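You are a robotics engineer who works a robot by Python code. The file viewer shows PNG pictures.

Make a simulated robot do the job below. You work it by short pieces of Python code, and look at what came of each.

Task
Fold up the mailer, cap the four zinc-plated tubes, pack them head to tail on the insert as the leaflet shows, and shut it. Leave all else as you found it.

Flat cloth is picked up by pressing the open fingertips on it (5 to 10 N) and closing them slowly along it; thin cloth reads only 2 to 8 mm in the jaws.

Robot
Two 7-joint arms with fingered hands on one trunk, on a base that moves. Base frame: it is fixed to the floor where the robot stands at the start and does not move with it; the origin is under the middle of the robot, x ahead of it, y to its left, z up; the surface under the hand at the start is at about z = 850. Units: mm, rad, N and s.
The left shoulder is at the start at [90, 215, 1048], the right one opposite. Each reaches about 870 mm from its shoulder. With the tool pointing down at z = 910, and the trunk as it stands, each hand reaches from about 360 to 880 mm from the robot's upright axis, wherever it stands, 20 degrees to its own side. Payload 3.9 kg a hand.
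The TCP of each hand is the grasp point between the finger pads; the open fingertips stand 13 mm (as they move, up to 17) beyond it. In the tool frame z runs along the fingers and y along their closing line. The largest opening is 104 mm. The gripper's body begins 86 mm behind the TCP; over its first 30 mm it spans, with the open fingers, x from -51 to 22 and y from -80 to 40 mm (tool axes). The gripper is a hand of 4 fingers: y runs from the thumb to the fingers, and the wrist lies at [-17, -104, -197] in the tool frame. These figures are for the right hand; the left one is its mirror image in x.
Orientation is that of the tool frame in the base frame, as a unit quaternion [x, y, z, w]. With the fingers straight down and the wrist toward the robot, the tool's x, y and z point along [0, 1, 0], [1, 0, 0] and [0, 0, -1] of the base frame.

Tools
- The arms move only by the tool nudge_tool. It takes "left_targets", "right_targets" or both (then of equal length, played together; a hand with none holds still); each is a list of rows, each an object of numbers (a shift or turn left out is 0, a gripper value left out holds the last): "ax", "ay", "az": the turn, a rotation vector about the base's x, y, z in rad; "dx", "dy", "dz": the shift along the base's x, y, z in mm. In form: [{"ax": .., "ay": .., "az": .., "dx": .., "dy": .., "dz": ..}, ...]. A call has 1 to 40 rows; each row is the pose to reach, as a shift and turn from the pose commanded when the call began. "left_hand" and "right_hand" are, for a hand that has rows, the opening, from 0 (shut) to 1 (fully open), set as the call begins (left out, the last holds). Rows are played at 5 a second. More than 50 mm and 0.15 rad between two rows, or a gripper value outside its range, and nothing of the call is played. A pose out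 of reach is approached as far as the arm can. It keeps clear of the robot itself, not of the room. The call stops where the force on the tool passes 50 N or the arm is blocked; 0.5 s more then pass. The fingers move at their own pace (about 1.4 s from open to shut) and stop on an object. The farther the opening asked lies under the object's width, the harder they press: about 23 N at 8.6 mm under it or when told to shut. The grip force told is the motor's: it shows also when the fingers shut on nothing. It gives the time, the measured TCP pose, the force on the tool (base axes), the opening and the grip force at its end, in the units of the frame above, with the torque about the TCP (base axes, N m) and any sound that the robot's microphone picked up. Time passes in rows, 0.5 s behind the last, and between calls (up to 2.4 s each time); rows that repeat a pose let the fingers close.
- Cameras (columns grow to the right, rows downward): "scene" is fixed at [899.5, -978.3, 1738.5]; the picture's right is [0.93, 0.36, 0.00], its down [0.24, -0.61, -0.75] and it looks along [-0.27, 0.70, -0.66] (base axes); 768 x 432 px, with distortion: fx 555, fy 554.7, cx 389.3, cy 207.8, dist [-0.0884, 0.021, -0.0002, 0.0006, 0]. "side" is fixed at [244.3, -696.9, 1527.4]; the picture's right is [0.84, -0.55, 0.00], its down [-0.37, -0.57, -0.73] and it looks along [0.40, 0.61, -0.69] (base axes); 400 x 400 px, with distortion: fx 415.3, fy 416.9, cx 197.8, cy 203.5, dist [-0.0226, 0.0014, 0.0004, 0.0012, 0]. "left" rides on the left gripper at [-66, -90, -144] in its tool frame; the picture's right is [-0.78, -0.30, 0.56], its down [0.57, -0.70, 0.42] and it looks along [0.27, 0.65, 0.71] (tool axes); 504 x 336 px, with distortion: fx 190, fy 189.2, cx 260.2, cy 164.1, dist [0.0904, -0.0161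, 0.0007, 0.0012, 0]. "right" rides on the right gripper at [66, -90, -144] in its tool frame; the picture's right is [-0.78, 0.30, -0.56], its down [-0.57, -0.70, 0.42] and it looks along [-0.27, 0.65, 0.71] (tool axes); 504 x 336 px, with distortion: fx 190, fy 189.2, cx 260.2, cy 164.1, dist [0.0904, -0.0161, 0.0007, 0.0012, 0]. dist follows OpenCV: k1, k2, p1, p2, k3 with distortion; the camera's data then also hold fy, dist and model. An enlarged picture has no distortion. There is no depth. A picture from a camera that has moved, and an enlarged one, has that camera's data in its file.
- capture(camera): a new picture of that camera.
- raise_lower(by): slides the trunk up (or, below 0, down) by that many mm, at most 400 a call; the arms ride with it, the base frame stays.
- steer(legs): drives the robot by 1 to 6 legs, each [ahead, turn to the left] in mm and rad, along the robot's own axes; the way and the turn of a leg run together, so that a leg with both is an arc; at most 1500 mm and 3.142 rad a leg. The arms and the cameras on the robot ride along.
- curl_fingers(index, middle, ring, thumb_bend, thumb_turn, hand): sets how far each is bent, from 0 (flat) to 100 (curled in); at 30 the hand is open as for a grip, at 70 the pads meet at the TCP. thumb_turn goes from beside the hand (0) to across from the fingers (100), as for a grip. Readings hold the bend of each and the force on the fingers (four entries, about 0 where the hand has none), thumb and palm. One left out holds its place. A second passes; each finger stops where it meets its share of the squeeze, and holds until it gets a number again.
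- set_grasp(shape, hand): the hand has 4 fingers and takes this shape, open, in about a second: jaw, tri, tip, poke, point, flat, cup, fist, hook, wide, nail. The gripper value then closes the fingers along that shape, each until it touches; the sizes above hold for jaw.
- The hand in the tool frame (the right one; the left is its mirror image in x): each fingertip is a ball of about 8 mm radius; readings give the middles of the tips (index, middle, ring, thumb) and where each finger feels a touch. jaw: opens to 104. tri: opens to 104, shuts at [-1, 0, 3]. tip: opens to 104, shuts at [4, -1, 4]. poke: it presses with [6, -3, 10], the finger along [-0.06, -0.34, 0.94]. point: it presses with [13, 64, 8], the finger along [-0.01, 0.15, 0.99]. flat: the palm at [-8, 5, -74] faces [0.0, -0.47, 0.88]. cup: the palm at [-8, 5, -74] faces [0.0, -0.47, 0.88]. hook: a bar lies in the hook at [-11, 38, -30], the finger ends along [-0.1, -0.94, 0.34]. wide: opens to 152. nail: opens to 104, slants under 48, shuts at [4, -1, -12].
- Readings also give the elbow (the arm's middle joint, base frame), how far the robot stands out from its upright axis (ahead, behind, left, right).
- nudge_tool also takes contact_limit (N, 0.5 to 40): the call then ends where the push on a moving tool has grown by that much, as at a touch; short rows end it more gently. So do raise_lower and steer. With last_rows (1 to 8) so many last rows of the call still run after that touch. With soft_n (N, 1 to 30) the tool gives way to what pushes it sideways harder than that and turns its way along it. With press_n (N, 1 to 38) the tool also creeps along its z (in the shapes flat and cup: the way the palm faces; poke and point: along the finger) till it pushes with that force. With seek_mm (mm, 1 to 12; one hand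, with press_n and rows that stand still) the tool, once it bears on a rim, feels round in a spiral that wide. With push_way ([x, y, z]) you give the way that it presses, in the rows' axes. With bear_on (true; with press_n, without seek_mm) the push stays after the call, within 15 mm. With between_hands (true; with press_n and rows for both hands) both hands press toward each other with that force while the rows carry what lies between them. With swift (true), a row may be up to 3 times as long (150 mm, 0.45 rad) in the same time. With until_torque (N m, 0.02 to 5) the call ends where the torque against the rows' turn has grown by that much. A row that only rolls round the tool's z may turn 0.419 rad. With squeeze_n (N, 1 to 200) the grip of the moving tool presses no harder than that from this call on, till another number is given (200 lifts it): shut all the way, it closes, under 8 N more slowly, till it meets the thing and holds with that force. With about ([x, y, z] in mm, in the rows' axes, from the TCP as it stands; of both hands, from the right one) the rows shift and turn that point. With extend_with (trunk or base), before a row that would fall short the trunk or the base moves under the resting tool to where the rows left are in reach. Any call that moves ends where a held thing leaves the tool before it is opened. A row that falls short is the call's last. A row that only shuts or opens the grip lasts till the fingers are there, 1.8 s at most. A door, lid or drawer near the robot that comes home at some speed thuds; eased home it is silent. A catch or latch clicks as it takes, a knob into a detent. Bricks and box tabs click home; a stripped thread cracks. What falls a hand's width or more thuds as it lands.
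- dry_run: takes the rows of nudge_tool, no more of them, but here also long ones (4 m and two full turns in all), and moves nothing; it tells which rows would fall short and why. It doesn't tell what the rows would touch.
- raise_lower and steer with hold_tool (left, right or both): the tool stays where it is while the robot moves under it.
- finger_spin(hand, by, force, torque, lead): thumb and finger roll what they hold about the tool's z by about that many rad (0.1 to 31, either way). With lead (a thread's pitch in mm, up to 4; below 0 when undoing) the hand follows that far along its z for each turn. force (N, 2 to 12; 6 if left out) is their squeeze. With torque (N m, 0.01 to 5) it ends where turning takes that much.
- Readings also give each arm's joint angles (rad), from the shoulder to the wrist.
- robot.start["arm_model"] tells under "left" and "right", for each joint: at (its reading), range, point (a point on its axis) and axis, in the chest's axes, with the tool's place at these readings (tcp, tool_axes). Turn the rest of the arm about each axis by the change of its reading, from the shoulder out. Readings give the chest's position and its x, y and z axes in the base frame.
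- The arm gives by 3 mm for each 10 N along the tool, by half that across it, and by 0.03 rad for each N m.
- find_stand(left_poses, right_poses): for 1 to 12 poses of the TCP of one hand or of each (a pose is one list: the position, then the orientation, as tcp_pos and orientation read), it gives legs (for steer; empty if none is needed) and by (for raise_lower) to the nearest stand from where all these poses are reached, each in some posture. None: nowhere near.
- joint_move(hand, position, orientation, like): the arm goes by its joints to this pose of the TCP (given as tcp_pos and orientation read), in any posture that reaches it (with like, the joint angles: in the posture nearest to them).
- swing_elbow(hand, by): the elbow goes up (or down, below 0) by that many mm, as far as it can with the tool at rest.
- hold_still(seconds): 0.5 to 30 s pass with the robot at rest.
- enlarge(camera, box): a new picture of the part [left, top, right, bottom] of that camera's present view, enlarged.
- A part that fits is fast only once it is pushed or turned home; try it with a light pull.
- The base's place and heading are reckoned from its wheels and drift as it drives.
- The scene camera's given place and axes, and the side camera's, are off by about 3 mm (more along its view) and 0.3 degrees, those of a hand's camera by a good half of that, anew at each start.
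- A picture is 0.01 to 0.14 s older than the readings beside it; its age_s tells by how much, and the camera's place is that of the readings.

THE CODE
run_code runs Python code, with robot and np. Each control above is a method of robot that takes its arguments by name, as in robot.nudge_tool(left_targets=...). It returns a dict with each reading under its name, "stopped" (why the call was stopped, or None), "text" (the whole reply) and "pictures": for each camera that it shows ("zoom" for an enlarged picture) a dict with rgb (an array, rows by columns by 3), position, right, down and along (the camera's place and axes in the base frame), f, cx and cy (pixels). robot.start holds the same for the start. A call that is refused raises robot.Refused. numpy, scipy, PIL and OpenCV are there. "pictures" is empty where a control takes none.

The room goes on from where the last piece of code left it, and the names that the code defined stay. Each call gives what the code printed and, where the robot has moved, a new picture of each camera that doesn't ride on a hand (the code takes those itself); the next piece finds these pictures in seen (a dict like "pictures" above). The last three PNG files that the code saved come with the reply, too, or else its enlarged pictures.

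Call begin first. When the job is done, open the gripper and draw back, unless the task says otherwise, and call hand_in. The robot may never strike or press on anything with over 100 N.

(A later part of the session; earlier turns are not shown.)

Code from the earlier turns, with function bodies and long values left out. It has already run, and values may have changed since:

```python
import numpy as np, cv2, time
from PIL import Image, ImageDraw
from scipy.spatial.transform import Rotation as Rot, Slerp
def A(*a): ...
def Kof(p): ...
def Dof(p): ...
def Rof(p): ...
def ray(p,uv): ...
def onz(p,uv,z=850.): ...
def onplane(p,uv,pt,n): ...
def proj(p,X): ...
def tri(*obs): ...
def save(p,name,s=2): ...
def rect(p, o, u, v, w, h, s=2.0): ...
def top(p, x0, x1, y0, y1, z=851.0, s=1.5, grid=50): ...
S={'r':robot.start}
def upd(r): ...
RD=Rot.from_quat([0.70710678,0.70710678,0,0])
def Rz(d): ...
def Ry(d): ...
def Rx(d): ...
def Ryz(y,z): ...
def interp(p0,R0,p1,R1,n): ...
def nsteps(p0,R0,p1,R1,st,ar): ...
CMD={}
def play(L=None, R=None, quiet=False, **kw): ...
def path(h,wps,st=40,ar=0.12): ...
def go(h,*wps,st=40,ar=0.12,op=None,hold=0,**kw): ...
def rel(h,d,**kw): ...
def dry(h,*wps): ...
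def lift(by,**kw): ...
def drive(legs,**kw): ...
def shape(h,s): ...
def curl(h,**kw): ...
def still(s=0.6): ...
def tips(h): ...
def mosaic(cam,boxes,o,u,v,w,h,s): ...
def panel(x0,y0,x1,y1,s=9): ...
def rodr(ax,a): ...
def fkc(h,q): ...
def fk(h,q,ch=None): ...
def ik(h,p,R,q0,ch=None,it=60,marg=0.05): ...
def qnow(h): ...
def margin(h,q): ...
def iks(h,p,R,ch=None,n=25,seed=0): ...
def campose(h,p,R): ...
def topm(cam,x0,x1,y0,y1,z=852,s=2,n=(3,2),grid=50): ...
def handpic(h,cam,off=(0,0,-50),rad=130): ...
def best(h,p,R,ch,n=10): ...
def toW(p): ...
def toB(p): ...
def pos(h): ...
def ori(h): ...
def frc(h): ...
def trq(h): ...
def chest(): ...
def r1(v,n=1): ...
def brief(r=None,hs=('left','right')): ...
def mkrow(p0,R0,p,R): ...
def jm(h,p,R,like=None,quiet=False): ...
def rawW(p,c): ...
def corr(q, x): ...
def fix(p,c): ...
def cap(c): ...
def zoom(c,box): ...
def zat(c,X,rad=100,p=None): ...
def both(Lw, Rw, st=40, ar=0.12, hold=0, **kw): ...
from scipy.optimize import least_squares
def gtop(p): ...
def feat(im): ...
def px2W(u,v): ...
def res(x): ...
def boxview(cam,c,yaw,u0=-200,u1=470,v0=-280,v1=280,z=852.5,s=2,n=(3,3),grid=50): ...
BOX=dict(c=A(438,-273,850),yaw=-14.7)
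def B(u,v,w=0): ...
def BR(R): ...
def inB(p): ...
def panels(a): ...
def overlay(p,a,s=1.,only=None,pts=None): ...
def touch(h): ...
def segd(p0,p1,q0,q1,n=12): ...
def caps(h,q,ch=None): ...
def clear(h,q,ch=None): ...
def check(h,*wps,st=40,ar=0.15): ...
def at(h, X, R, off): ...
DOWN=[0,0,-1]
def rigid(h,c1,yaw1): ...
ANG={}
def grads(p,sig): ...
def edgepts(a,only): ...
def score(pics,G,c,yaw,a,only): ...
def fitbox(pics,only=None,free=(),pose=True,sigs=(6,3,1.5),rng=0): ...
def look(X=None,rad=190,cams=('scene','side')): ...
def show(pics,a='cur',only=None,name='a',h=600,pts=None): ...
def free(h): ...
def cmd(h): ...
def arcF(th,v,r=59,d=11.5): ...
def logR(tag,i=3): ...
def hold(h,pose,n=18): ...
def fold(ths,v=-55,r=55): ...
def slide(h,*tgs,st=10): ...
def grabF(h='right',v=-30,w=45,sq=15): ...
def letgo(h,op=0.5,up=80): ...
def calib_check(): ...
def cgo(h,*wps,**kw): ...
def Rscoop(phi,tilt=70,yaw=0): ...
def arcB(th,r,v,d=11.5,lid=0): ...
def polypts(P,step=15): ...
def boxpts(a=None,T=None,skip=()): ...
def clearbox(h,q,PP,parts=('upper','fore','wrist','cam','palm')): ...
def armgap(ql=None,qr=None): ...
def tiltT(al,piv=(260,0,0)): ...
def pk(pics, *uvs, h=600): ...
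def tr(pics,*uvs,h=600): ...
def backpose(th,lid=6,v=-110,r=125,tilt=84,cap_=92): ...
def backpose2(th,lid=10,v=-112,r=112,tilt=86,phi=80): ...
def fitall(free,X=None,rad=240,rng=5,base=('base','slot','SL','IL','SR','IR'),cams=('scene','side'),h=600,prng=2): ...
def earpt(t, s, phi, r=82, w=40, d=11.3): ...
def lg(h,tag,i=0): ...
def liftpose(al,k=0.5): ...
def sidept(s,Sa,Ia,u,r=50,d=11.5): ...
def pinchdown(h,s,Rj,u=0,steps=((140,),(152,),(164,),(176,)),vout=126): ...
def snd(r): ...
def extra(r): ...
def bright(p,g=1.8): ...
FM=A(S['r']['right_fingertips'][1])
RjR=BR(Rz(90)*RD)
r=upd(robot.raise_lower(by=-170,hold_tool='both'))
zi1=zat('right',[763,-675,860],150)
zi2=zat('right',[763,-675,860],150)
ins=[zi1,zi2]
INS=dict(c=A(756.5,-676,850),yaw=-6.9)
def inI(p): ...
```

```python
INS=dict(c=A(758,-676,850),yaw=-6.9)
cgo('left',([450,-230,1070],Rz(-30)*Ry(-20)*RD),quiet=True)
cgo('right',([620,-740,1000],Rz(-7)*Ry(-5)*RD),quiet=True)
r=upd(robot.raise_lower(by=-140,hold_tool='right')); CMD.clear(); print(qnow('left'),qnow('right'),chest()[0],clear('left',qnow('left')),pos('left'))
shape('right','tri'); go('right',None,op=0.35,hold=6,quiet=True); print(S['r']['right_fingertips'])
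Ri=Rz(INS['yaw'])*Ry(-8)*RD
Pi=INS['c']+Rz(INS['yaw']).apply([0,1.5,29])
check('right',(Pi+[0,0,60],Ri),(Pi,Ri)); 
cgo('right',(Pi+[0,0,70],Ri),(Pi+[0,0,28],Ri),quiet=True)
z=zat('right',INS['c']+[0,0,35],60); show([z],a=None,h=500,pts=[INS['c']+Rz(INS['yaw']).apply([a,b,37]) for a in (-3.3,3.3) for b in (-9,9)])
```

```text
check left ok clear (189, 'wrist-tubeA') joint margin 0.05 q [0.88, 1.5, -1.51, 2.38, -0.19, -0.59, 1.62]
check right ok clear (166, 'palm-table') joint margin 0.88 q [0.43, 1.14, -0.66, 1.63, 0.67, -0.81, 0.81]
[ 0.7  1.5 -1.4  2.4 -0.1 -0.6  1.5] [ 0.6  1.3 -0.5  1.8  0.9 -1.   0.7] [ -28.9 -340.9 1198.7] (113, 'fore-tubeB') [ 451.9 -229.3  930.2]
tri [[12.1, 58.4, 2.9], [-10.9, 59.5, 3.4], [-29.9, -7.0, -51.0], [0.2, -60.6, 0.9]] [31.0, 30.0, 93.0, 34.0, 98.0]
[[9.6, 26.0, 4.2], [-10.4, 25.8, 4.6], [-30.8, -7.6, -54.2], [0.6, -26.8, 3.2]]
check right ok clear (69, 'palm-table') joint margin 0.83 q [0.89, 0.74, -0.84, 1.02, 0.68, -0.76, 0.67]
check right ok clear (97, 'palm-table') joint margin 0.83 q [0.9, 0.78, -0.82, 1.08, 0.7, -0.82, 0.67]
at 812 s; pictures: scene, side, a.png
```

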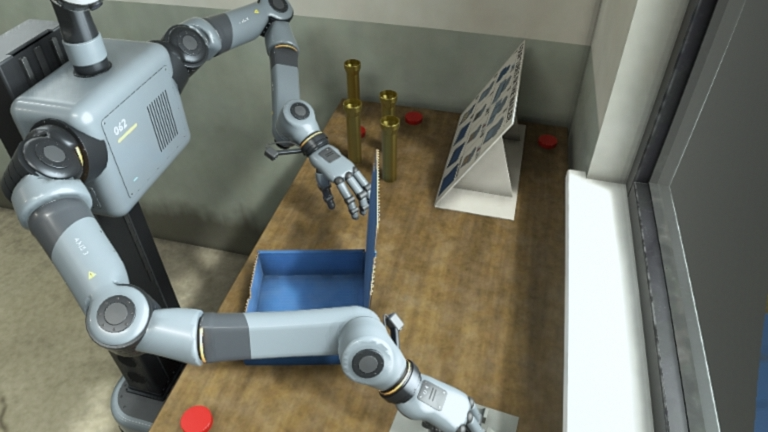

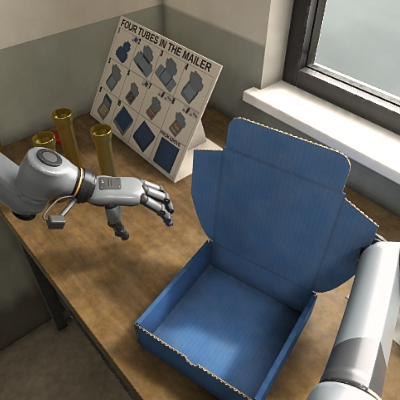

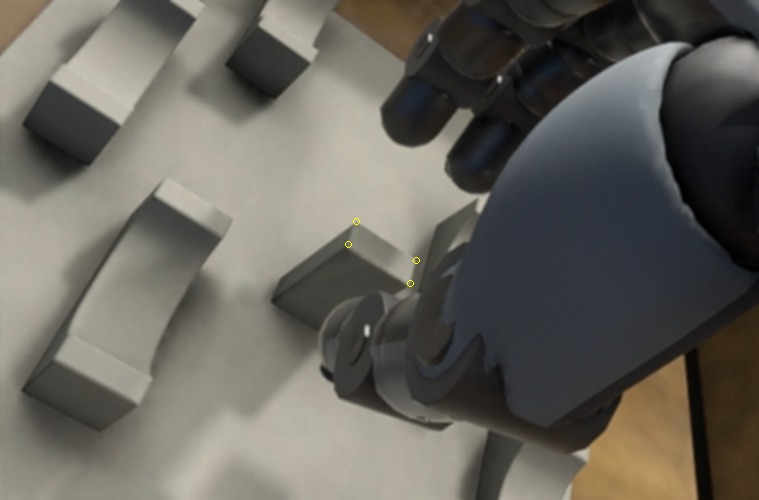

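```python
BASEP=('base','SR','SL','IL','F','B')
pics=fitall([('B','lid'),'DR','T'],X=B(50,0,130),rad=240,rng=4,h=560,prng=8,base=BASEP)
print(clearbox('right',qnow('right'),boxpts()),S['r']['right_finger forces'],frc('right'))
def check(h,*wps,st=30,ar=0.15,boxparts=('upper','fore','wrist','cam','palm'),lidonly=True):
    q=qnow(h); w=(1e9,''); mm=9; allok=True; wb=(1e9,'')
    PP=boxpts(skip=('base','F','FL','FR','BL','BR','SL','SR','IL','IR','B') if lidonly else ('base',))
    for p,R in path(h,wps,st,ar):
        q,ok=ik(h,p,R,q); allok&=ok; c=clear(h,q); mm=min(mm,margin(h,q).min())
        if c[0]<w[0]: w=c
        if np.linalg.norm(p[:2]-BOX['c'][:2])<600:
            for k,v in clearbox(h,q,PP,boxparts).items():
                if v[0]<wb[0]: wb=(v[0],k+'-'+v[1])
    print('check',h,'ok' if allok else 'IK FAIL',w,'box',wb,'jm',round(mm,2),'q',r1(q,1))
    return allok and w[0]>0 and (wb[0]>BOXMIN)
BOXMIN=3
```

```text
box [444.3, -463.8] 14.53 {} score 1.146
box [444.3, -463.8] 14.53 {'B': 86.1, 'lid': -2.3} score 1.007
box [444.3, -463.8] 14.53 {'DR': 6.1} score 1.009
box [444.3, -463.8] 14.53 {'T': 3.8} score 1.02
{'upper': (169, 'SR'), 'fore': (37, 'DR'), 'wrist': (42, 'DR'), 'palm': (85, 'DR'), 'cam': (29, 'DR')} [0.0, 0.1, 0.0, 0.0, 0.0, 0.1] [ 0.5 -0.7 -0.2]
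at 812 s; pictures: a.png
```

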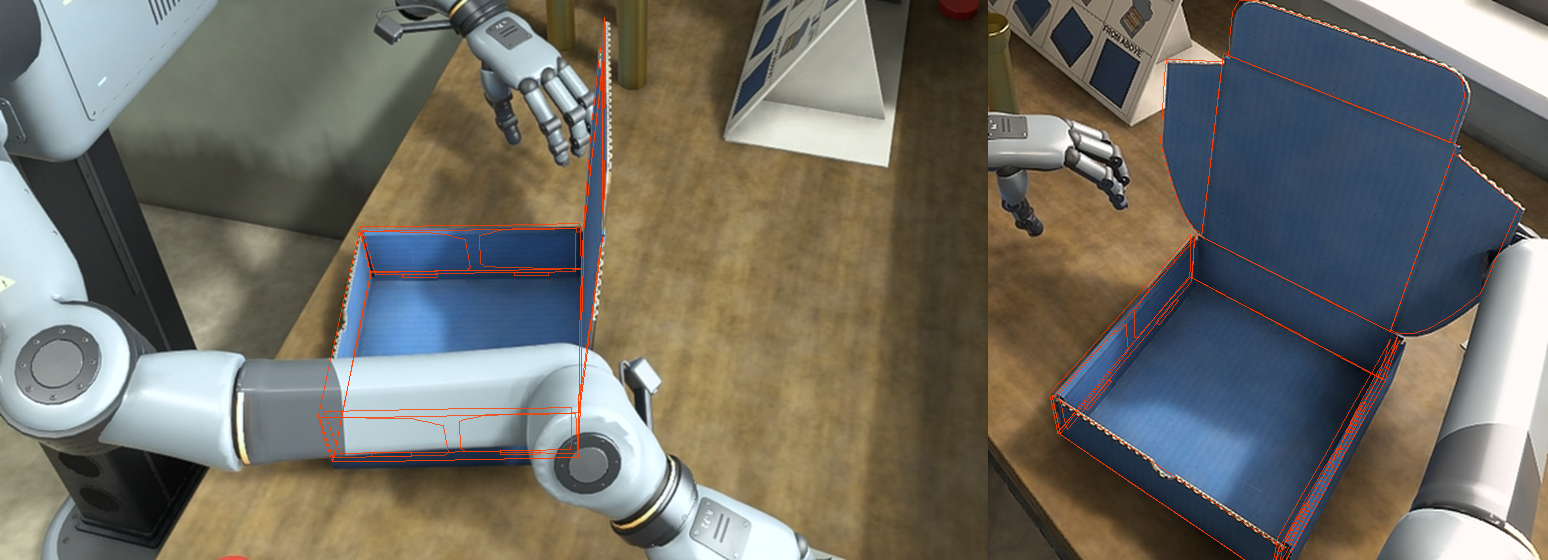

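```python
go('right',(Pi+[0,0,-1],Ri),st=6,quiet=True); print([r1(inI(t)) for t in tips('right')],S['r']['right_finger forces'])
f0=A(still(1.0)['right_mean force'])
r=go('right',None,op=0,hold=6,squeeze_n=20,quiet=True); print(r['right_opening'],r['right_finger forces'],r['right_touch'])
r=rel('right',[0,0,30],st=5,quiet=True); print(r['right_opening'],r['right_finger forces'],r['right_touch']); print(A(still(1.5)['right_mean force'])-f0)
show([cap('right'),zat('scene',[700,-590,900],110)],a=None,h=500)
```

```text
[[27.6, 11.6, 26.6], [27.5, -8.4, 26.3], [-13.8, -28.7, 79.9], [-24.8, 2.6, 20.3]] [0.0, 0.0, 0.0, 0.0, 0.1, 0.1]
1.1 [5.9, 9.0, 0.0, 0.0, 13.2, 0.0] [[3.7, 8.0, 7.1], [-9.3, 3.4, 2.2], None, [-0.9, -0.8, 3.8]]
1.1 [5.7, 9.0, 0.0, 0.0, 13.1, 0.1] [[4.2, 6.3, 6.0], [-9.4, 4.8, 4.1], None, [-1.4, -0.6, 3.7]]
[ 0.1 -0.2 -0.6]
at 821 s; pictures: scene, side, a.png
```

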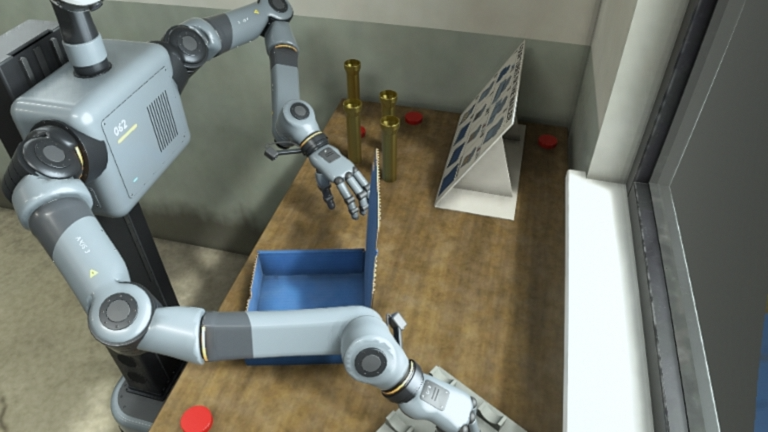

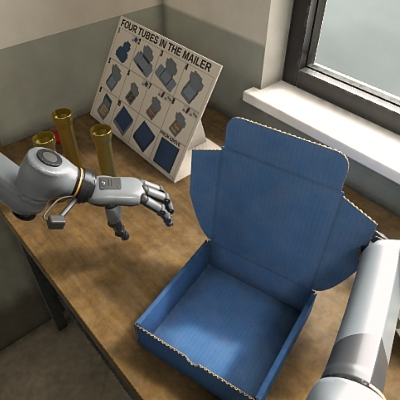

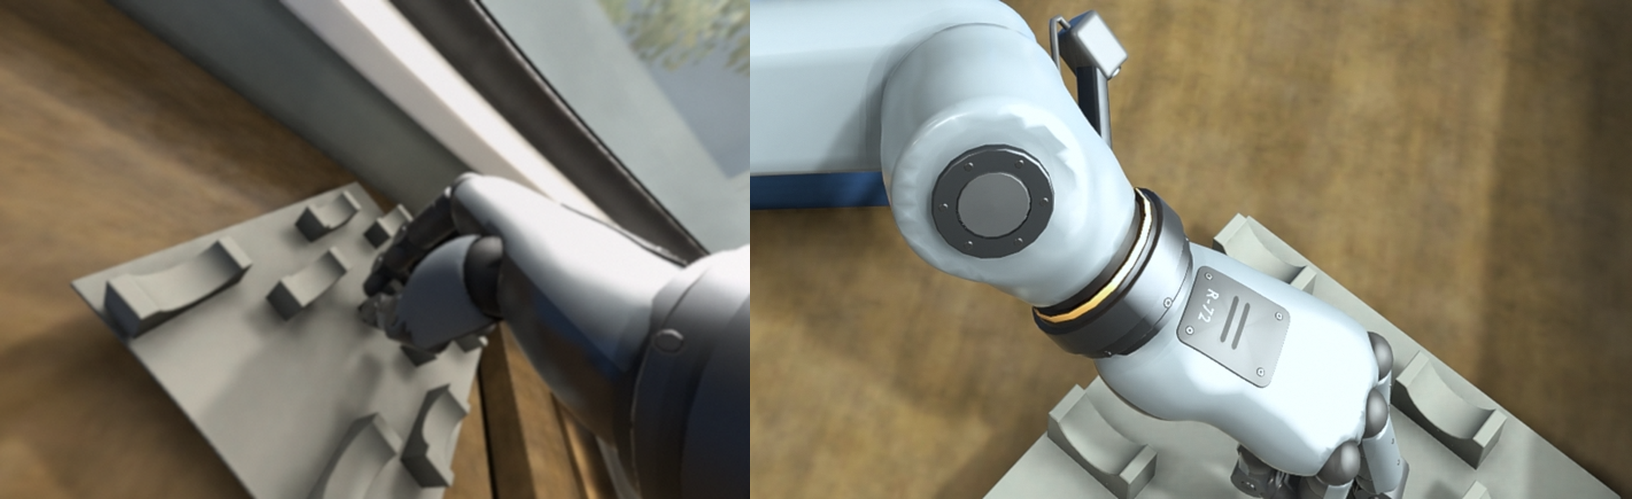

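```python
CR=[(-75.75,72),(-75.75,-40),(-25.25,40),(-25.25,-72),(25.25,72),(25.25,-40),(75.75,40),(75.75,-72)]
def insedges():
    E=[[(-100.3,-94.7,2.5),(100.3,-94.7,2.5),(100.3,94.7,2.5),(-100.3,94.7,2.5),(-100.3,-94.7,2.5)]]
    for u_,v_ in CR:
        for s in (-1,1):
            E.append([(u_+s*23.8,v_-8.7,2.5),(u_+s*23.8,v_-8.7,22.7),(u_+s*23.8,v_+8.7,22.7),(u_+s*23.8,v_+8.7,2.5)])
    E.append([(-3.3,-9,37),(3.3,-9,37),(3.3,9,37),(-3.3,9,37),(-3.3,-9,37)])
    return [A(e) for e in E]
def drawlines(p,lines,s=1.,col=(255,60,0,220)):
    im=Image.fromarray(p['rgb'])
    if s!=1: im=im.resize((int(im.width*s),int(im.height*s)),Image.LANCZOS)
    d=ImageDraw.Draw(im,'RGBA')
    for W in lines:
        W=np.vstack([np.linspace(W[i],W[i+1],5) for i in range(len(W)-1)]); c=(W-p['position'])@Rof(p).T
        if (c[:,2]<15).any() or ((c[:,0]**2+c[:,1]**2)/c[:,2]**2>3.2).any(): continue
        d.line([tuple(x) for x in (proj(p,W)+0.5)*s-0.5],fill=col,width=1)
    return np.array(im)
def showl(pics,lines,h=500,name='a'):
    ims=[drawlines(p,lines,h/p['rgb'].shape[0]) for p in pics]; hh=min(i.shape[0] for i in ims); save(np.hstack([i[:hh] for i in ims]),name,1)
def pnp(obs,t0,R0):
    def f(x):
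        R=Rot.from_rotvec(x[3:]/100)*R0
        return np.concatenate([(proj(p,R.apply(X)+t0+x[:3])[0]-A(uv))*np.linalg.norm(t0-p['position'])/p['f'] for (p,uv),X in obs])
    s=least_squares(f,np.zeros(6),loss='soft_l1'); R=Rot.from_rotvec(s.x[3:]/100)*R0
    print('pose',r1(t0+s.x[:3]),'yaw,pitch,roll',r1(R.as_euler('ZYX',degrees=True)),'res',r1(np.linalg.norm(s.fun.reshape(-1,2),axis=1)))
    return t0+s.x[:3],R
pics=[cap('right'),zat('scene',[700,-590,900],110)]
o=pk(pics,(71,281),(357,182),(1240,213),(104,289),(137,320),(252,262),(223,235),(265,298),(282,321),(1047,413),(1079,385),(1508,413),h=500)
X=[(-100.3,94.7,2.5),(100.3,94.7,2.5),(-100.3,94.7,2.5),(-99.5,80.7,22.7),(-99.5,63.3,22.7),(-52,63.3,22.7),(-52,80.7,22.7),(-49,48.7,22.7),(-49,31.3,2.5),(-99.5,-48.7,22.7),(-99.5,-31.3,22.7),(49,80.7,22.7)]
tI,RI=pnp([(a,A(b)) for a,b in zip(o,X)],INS['c']+[0,0,30],Rz(-30))
showl(pics,[RI.apply(e)+tI for e in insedges()])
```

```text
pose [763.2, -675.8, 880.8] yaw,pitch,roll [-28.0, 1.9, 0.0] res [0.5, 1.5, 4.3, 3.8, 1.3, 0.3, 4.3, 14.5, 0.6, 0.7, 1.7, 4.3]
at 821 s; pictures: a.png
```

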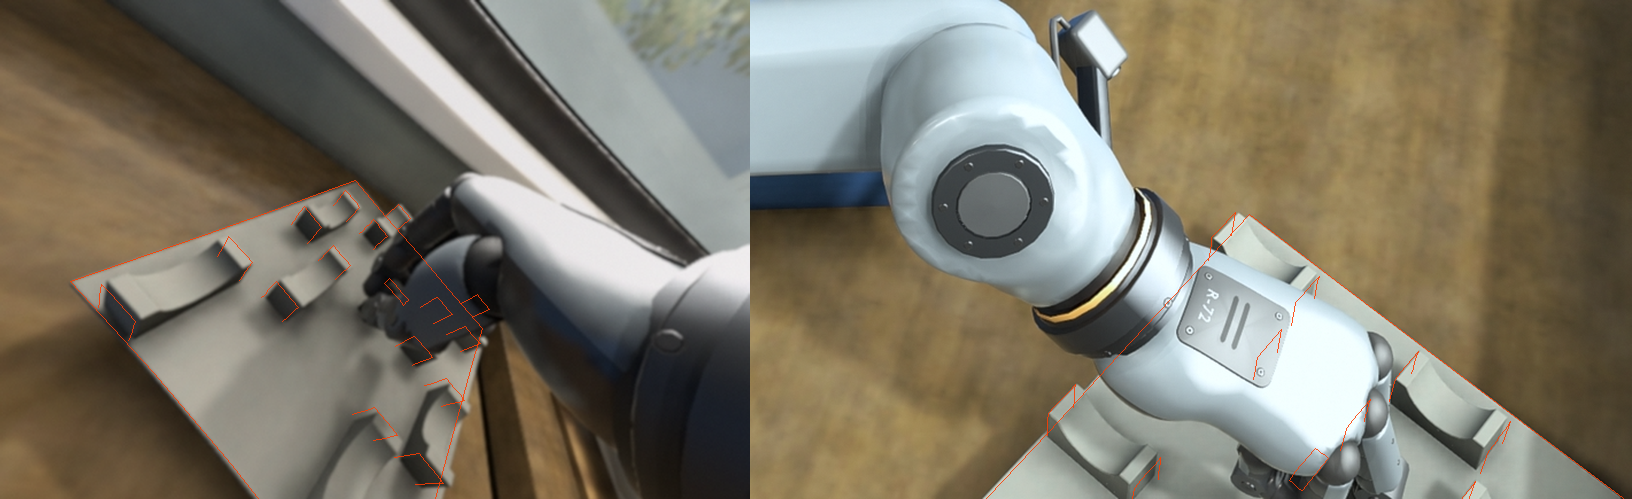

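```python
Hp,HR=pos('right'),ori('right'); REL=(HR.inv().apply(tI-Hp),HR.inv()*RI)
def hand4(t,R,REL):
    Hr=R*REL[1].inv(); return (A(t)-Hr.apply(REL[0]),Hr)
cgo('right',hand4([740,-745,930],Rz(-28),REL),hand4([690,-765,965],Rz(-20),REL),hand4([560,-765,965],Rz(0),REL),st=20,ar=0.08,quiet=True)
lift(110)
cgo('right',hand4([470,-740,985],Rz(BOX['yaw']),REL),hand4(B(-25,0,120),Rz(BOX['yaw']),REL),hand4(B(0,0,90),Rz(BOX['yaw']),REL),st=20,ar=0.08)
def inspose(): return pos('right')+ori('right').apply(REL[0]), ori('right')*REL[1]
t_,R_=inspose(); pics=look(B(0,0,70),150); showl(pics,[R_.apply(e)+t_ for e in insedges()],h=600)
```

```text
check right ok (114, 'palm-table') box (30, 'cam-DR') jm 0.64 q [0.2, 1.7, -0.3, 1.9, 1.6, -0.6, -0.0]
t 826.2 stopped: None
  left p [451.1, -231.0, 1038.1] y [0.82, -0.47, 0.35] z [0.3, -0.17, -0.94] F [0.2, -0.4, 0.1] op 78.6 g 0.1 ff [0.1, 0.0, 0.0, 0.1, 0.1, 0.1]
  right p [557.3, -764.8, 1100.6] y [0.92, 0.34, 0.17] z [0.16, 0.05, -0.99] F [0.2, 0.1, -0.2] op 0.1 g 20.0 ff [0.0, 14.0, 0.0, 0.0, 18.2, 0.0]
   right_touch : [None, [-8.7, 5.2, 3.4], None, [-0.1, -1.4, 3.4]]
[16.2, -342.8, 1300.5]
check right ok (157, 'palm-table') box (81, 'palm-lid') jm 0.06 q [0.1, 1.1, -0.7, 2.3, 0.4, -0.8, 0.6]
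t 831.3 stopped: None
  right p [437.3, -462.7, 966.6] y [0.8, 0.57, 0.17] z [0.15, 0.09, -0.98] F [0.2, 1.0, -0.4] op 0.1 g 20.3 ff [0.0, 14.8, 0.1, 0.1, 19.1, 0.1]
   right_touch : [None, [-7.4, 4.9, 4.2], None, [-1.5, -1.7, 3.1]]
at 831 s; pictures: scene, side, a.png
```

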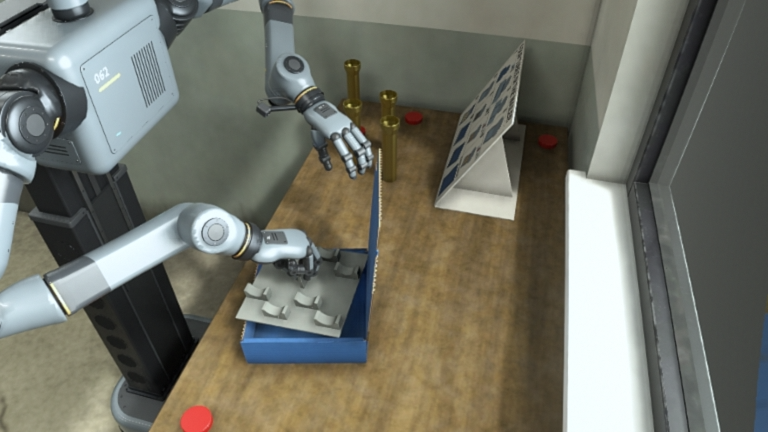

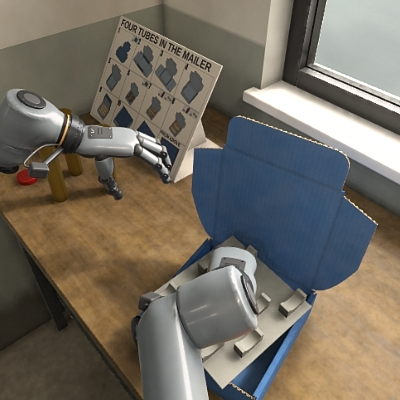

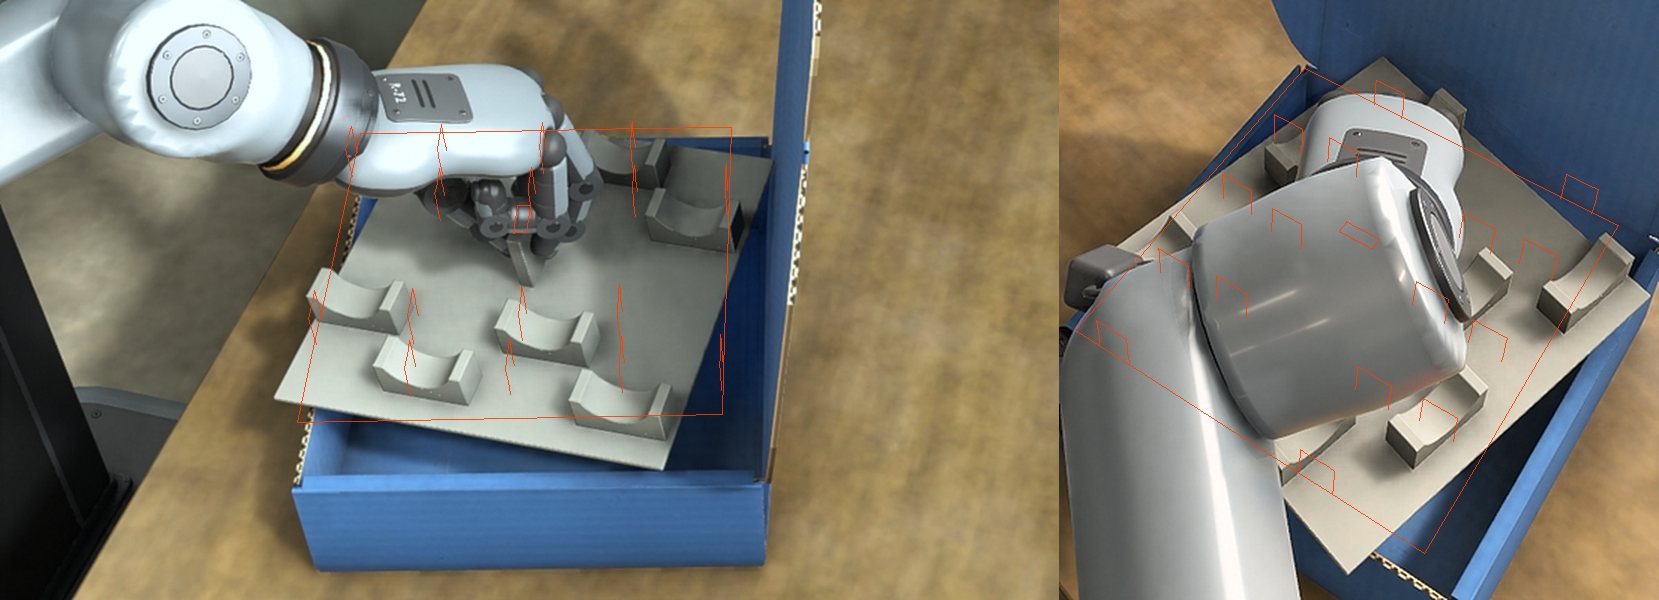

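```python
o=pk(pics,(274,397),(664,467),(1348,573),(1386,57),(1652,297),(570,390),(660,399),(375,357),(470,350),(495,314))
X=[(-100.3,-94.7,2.5),(100.3,-94.7,2.5),(-100.3,-94.7,2.5),(100.3,94.7,2.5),(100.3,-94.7,2.5),(52,-80.7,22.7),(95,-80.7,22.7),(-49,-80.7,22.7),(-1.5,-63.3,22.7),(1.5,-48.7,22.7)]
tI,RI=pnp([(a,A(b)) for a,b in zip(o,X)],t_,Rz(0)); print(inB(tI))
showl(pics,[RI.apply(e)+tI for e in insedges()],h=600)
```

```text
pose [446.3, -466.0, 937.8] yaw,pitch,roll [-1.2, -4.9, 1.3] res [1.2, 3.1, 2.7, 1.4, 5.7, 2.3, 5.4, 2.9, 4.1, 5.8]
[ 1.4 -2.7 87.8]
at 831 s; pictures: a.png
```

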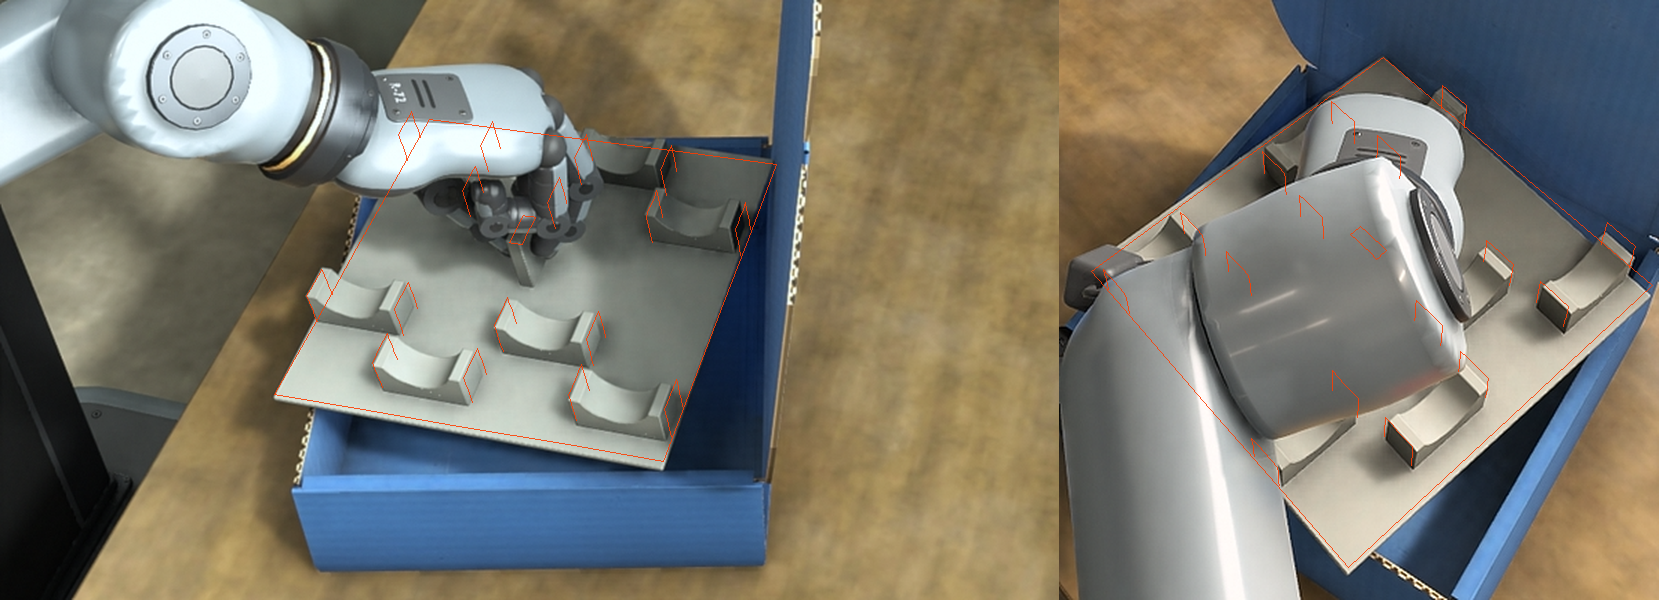

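```python
Hp,HR=pos('right'),ori('right'); REL=(HR.inv().apply(tI-Hp),HR.inv()*RI)
cgo('right',hand4(B(-3,0,84),Rz(BOX['yaw']),REL),st=5,ar=0.04)
t_,R_=inspose(); pics=look(B(0,0,70),150); fitbox(pics,only=('SR','F','lid','DL','DR','SL'),sigs=(3,1.5))
P=panels(ANG); showl(pics,[R_.apply(e)+t_ for e in insedges()]+[np.array([B(*x) for x in np.vstack([P[k],P[k][:1]])]) for k in ('SR','F','SL','B')],h=600)
```

```text
check right ok (153, 'palm-table') box (76, 'palm-lid') jm 0.21 q [0.3, 1.2, -0.8, 2.3, 0.9, -0.7, 0.2]
t 833.1 stopped: None
  right p [433.4, -461.7, 964.3] y [0.63, 0.77, 0.09] z [0.05, 0.08, -1.0] F [-0.1, 0.3, 0.1] op 0.1 g 19.8 ff [0.0, 16.3, 0.0, 0.1, 20.3, 0.1]
   right_touch : [None, [-7.9, 5.0, 4.6], None, [-1.3, -0.3, 2.9]]
box [447.1, -459.5] 14.48 {} score 0.667
at 833 s; pictures: scene, side, a.png
```

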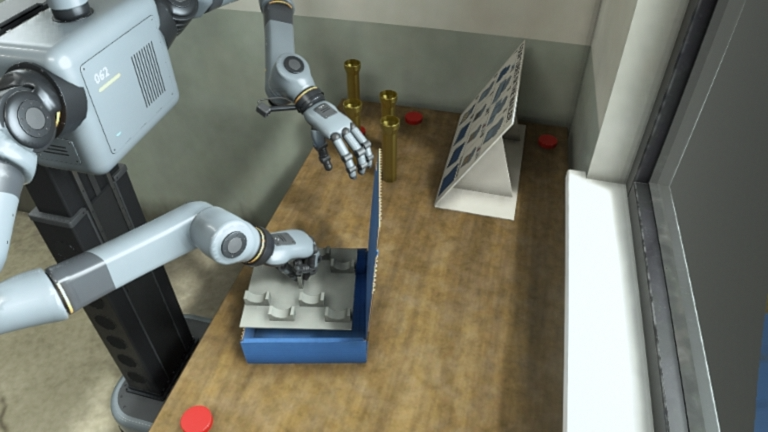

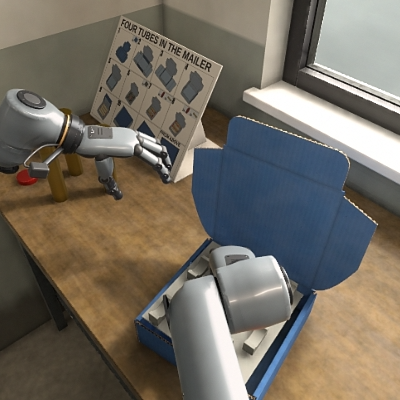

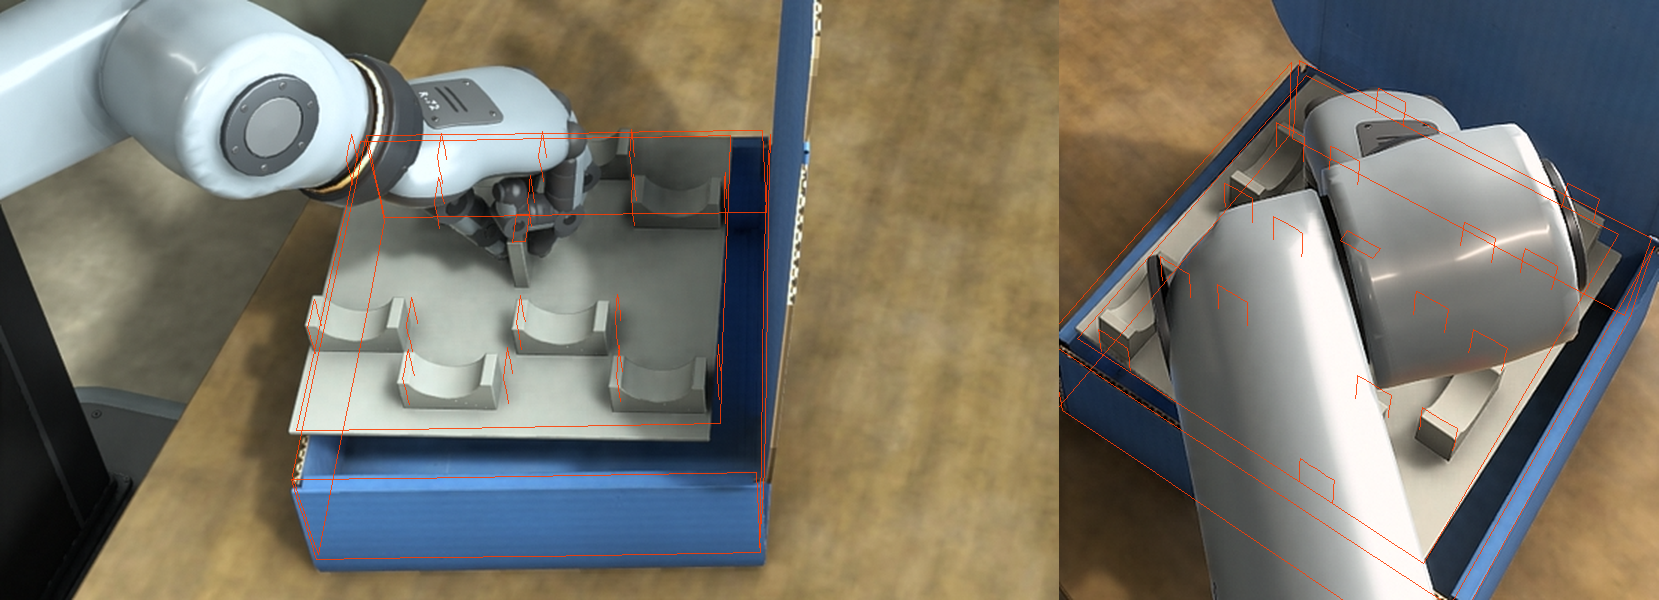

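```python
(a1,a2)=pk(pics,(320,571),(766,565)); x1=onz(*a1,850); x2=onz(*a2,850); print(x1,x2,np.linalg.norm(x2-x1),np.degrees(np.arctan2(*(x2-x1)[[1,0]])))
yw=np.degrees(np.arctan2(*(x2-x1)[[1,0]])); print((x1+x2)/2+Rz(yw).apply([0,116,0]))
o=pk(pics,(289,432),(710,437),(1076,327),(1310,77),(1621,256),(398,377),(611,380),(513,320))
X=[(-100.3,-94.7,2.5),(100.3,-94.7,2.5),(-100.3,94.7,2.5),(100.3,94.7,2.5),(100.3,-94.7,2.5),(-49,-80.7,22.7),(52,-80.7,22.7),(1.5,-48.7,22.7)]
tI,RI=pnp([(a,A(b)) for a,b in zip(o,X)],t_,R_)
z=[zat('scene',B(0,-116,30),90),zat('right',B(-30,60,70),110)]
showl(z,[RI.apply(e)+tI for e in insedges()]+[np.array([B(*x) for x in [(-110,-116,0),(110,-116,0),(110,-116,72),(-110,-116,72),(-110,-116,0)]]),np.array([B(*x) for x in [(-107,104,72),(107,104,72),(107,116,72),(-107,116,72),(-107,104,72)]]),np.array([B(*x) for x in [(-111,-110,70),(-111,110,70)]])],h=520)
```

```text
[ 372.1 -600.3  850. ] [ 585.8 -545.9  850. ] 220.56184084218847 14.288831600514477
[ 450.3 -460.7  850. ]
pose [439.4, -464.9, 936.4] yaw,pitch,roll [13.2, 2.0, 1.6] res [3.5, 1.4, 0.4, 0.9, 3.8, 0.9, 1.8, 3.2]
at 833 s; pictures: a.png
```

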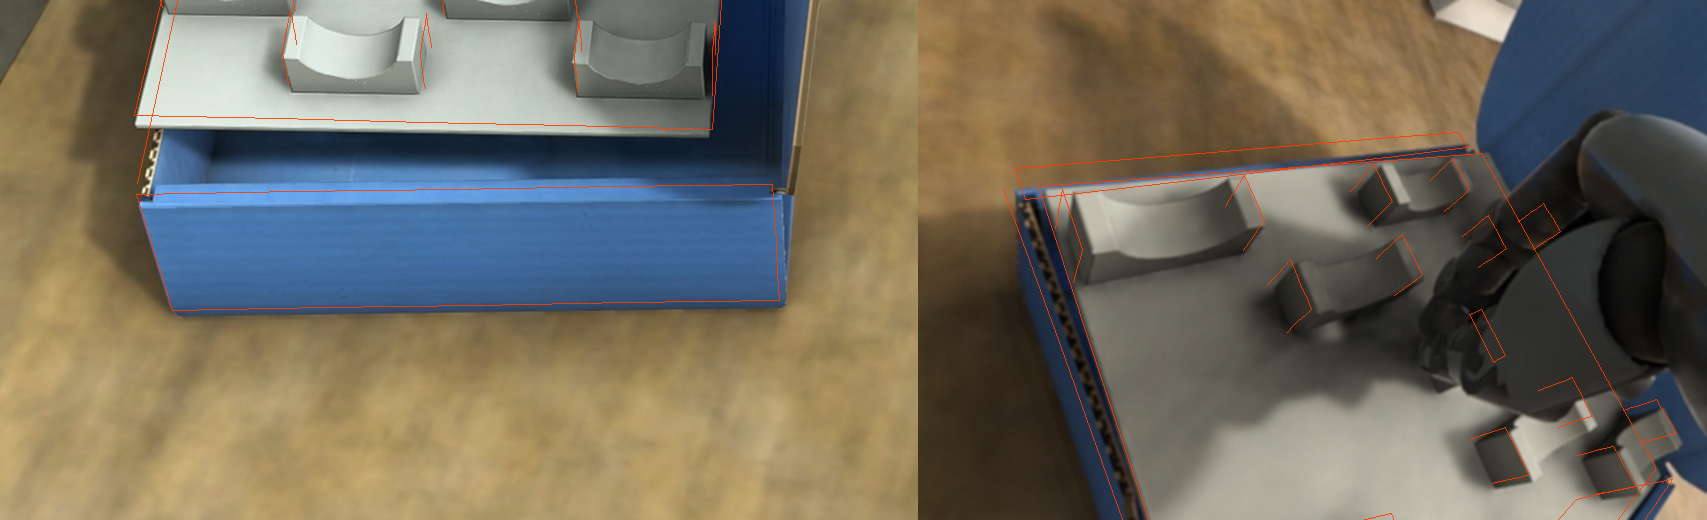

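```python
BOX['c']=A(450.7,-462.2,850); BOX['yaw']=14.3
Hp,HR=pos('right'),ori('right'); REL=(HR.inv().apply(tI-Hp),HR.inv()*RI)
go('right',hand4(B(2,0,84),Rz(BOX['yaw']),REL),st=5,ar=0.04,quiet=True)
r=go('right',hand4(B(2,0,45),Rz(BOX['yaw']),REL),st=5,contact_limit=2.5)
t_,R_=inspose(); pics=[zat('scene',B(0,0,50),130),zat('right',B(-30,60,50),130)]; showl(pics,[R_.apply(e)+t_ for e in insedges()],h=520)
```

```text
t 836.0 stopped: None
  right p [445.9, -458.4, 924.0] y [0.61, 0.79, 0.1] z [0.08, 0.07, -0.99] F [0.4, 0.7, 0.0] op 0.1 g 20.7 ff [0.0, 16.3, 0.0, 0.0, 20.2, 0.0]
   right_touch : [None, [-8.1, 5.2, 3.5], None, [-1.7, -0.6, 2.7]]
at 836 s; pictures: scene, side, a.png
```

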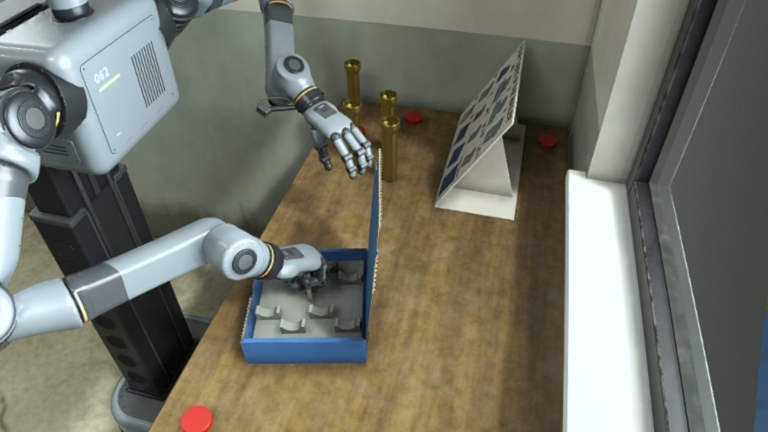

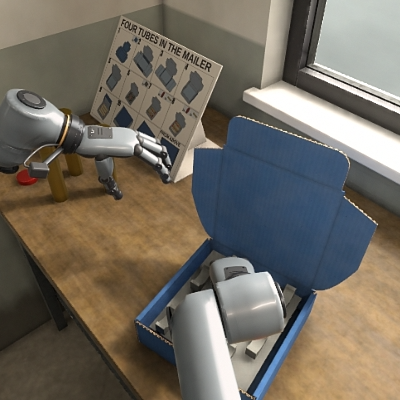

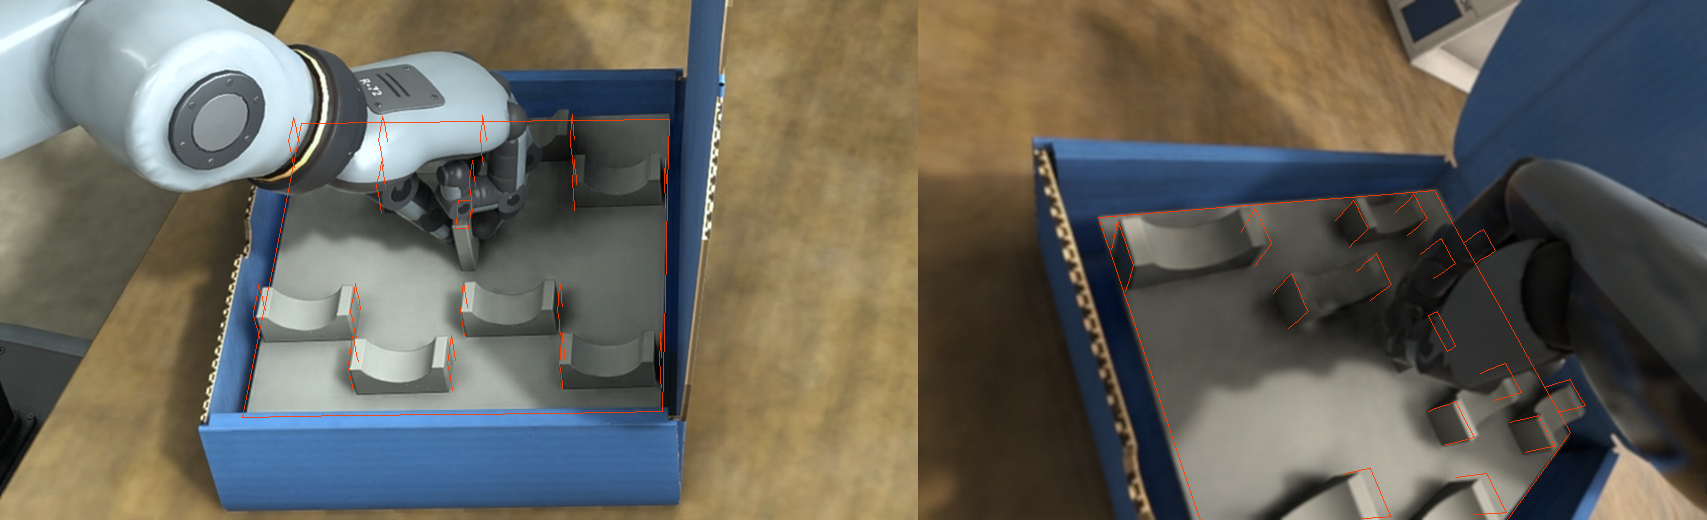

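```python
r=go('right',hand4(B(3,0,-2),Rz(BOX['yaw']),REL),st=4,contact_limit=2.0); print(inB(inspose()[0]))
r=go('right',None,op=0.28,hold=5,quiet=True); print(r['right_finger forces'],extra(r))
r=rel('right',[0,0,100],st=12,quiet=True); print(r['right_finger forces'],extra(r))
cgo('right',(B(-90,-130,170),BR(Rz(10)*RD)),quiet=True)
t_,R_=B(3,0,2.8),Rz(BOX['yaw']); pics=[zat('scene',B(0,0,30),130),zat('right',B(0,0,30),170)]; showl(pics,[R_.apply(e)+t_ for e in insedges()],h=520)
```

```text
t 839.1 stopped: stopped in row 12 (right hand): the force on the tool changed by as much as was asked; the commanded pose now lies on the row's line, as far along as the tool got
  right p [445.5, -457.6, 881.3] y [0.61, 0.79, 0.1] z [0.08, 0.07, -0.99] F [0.5, -0.2, 0.0] op 0.1 g 19.6 ff [0.0, 16.7, 0.1, 0.0, 20.5, 0.1]
   right_touch : [None, [-7.7, 5.1, 3.1], None, [-1.3, -0.7, 2.5]]
   stopped in row 12 (right hand) : the force on the tool changed by as much as was asked; the commanded pose now lies on the row's line, as far along as the tool got
[2.1 0.4 3.8]
[0.0, 0.0, 0.1, 0.1, 0.0, 0.1] {}
[0.0, 0.0, 0.0, 0.0, 0.1, 0.0] {}
check right ok (177, 'palm-table') box (90, 'palm-lid') jm 0.05 q [-0.2, 0.3, 0.1, 2.5, 0.6, -1.6, -0.2]
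at 845 s; pictures: scene, side, a.png
```

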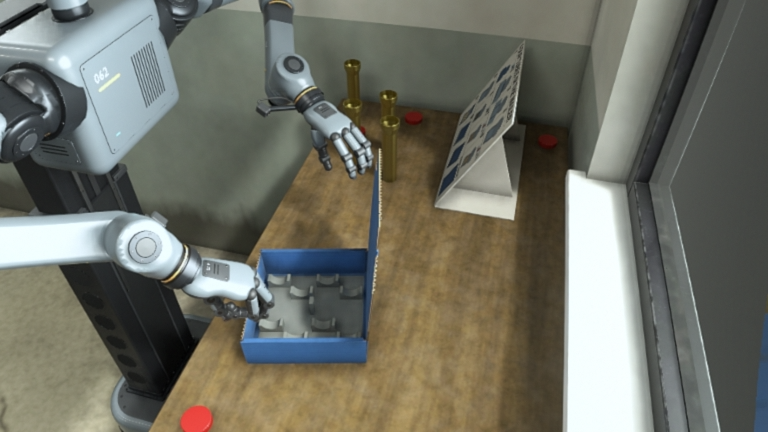

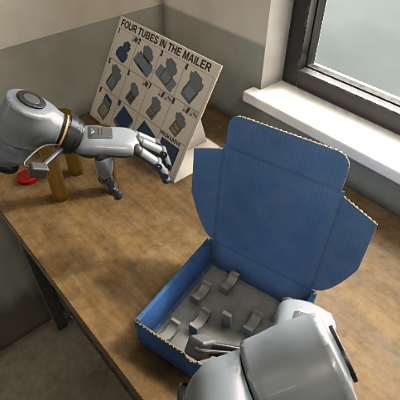

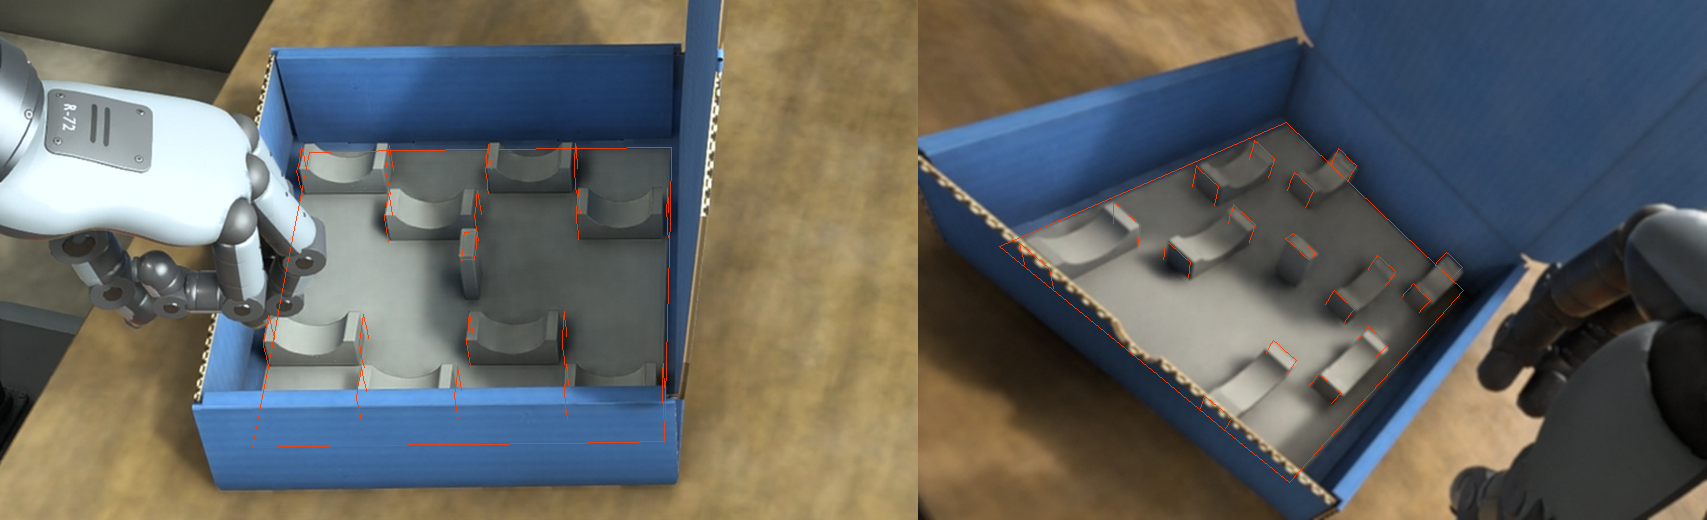

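```python
import inspect
ps=cap('scene'); pd=cap('side'); save(ps,'a',2); save(pd,'b',2)
```

```text
at 845 s; pictures: a.png, b.png
```

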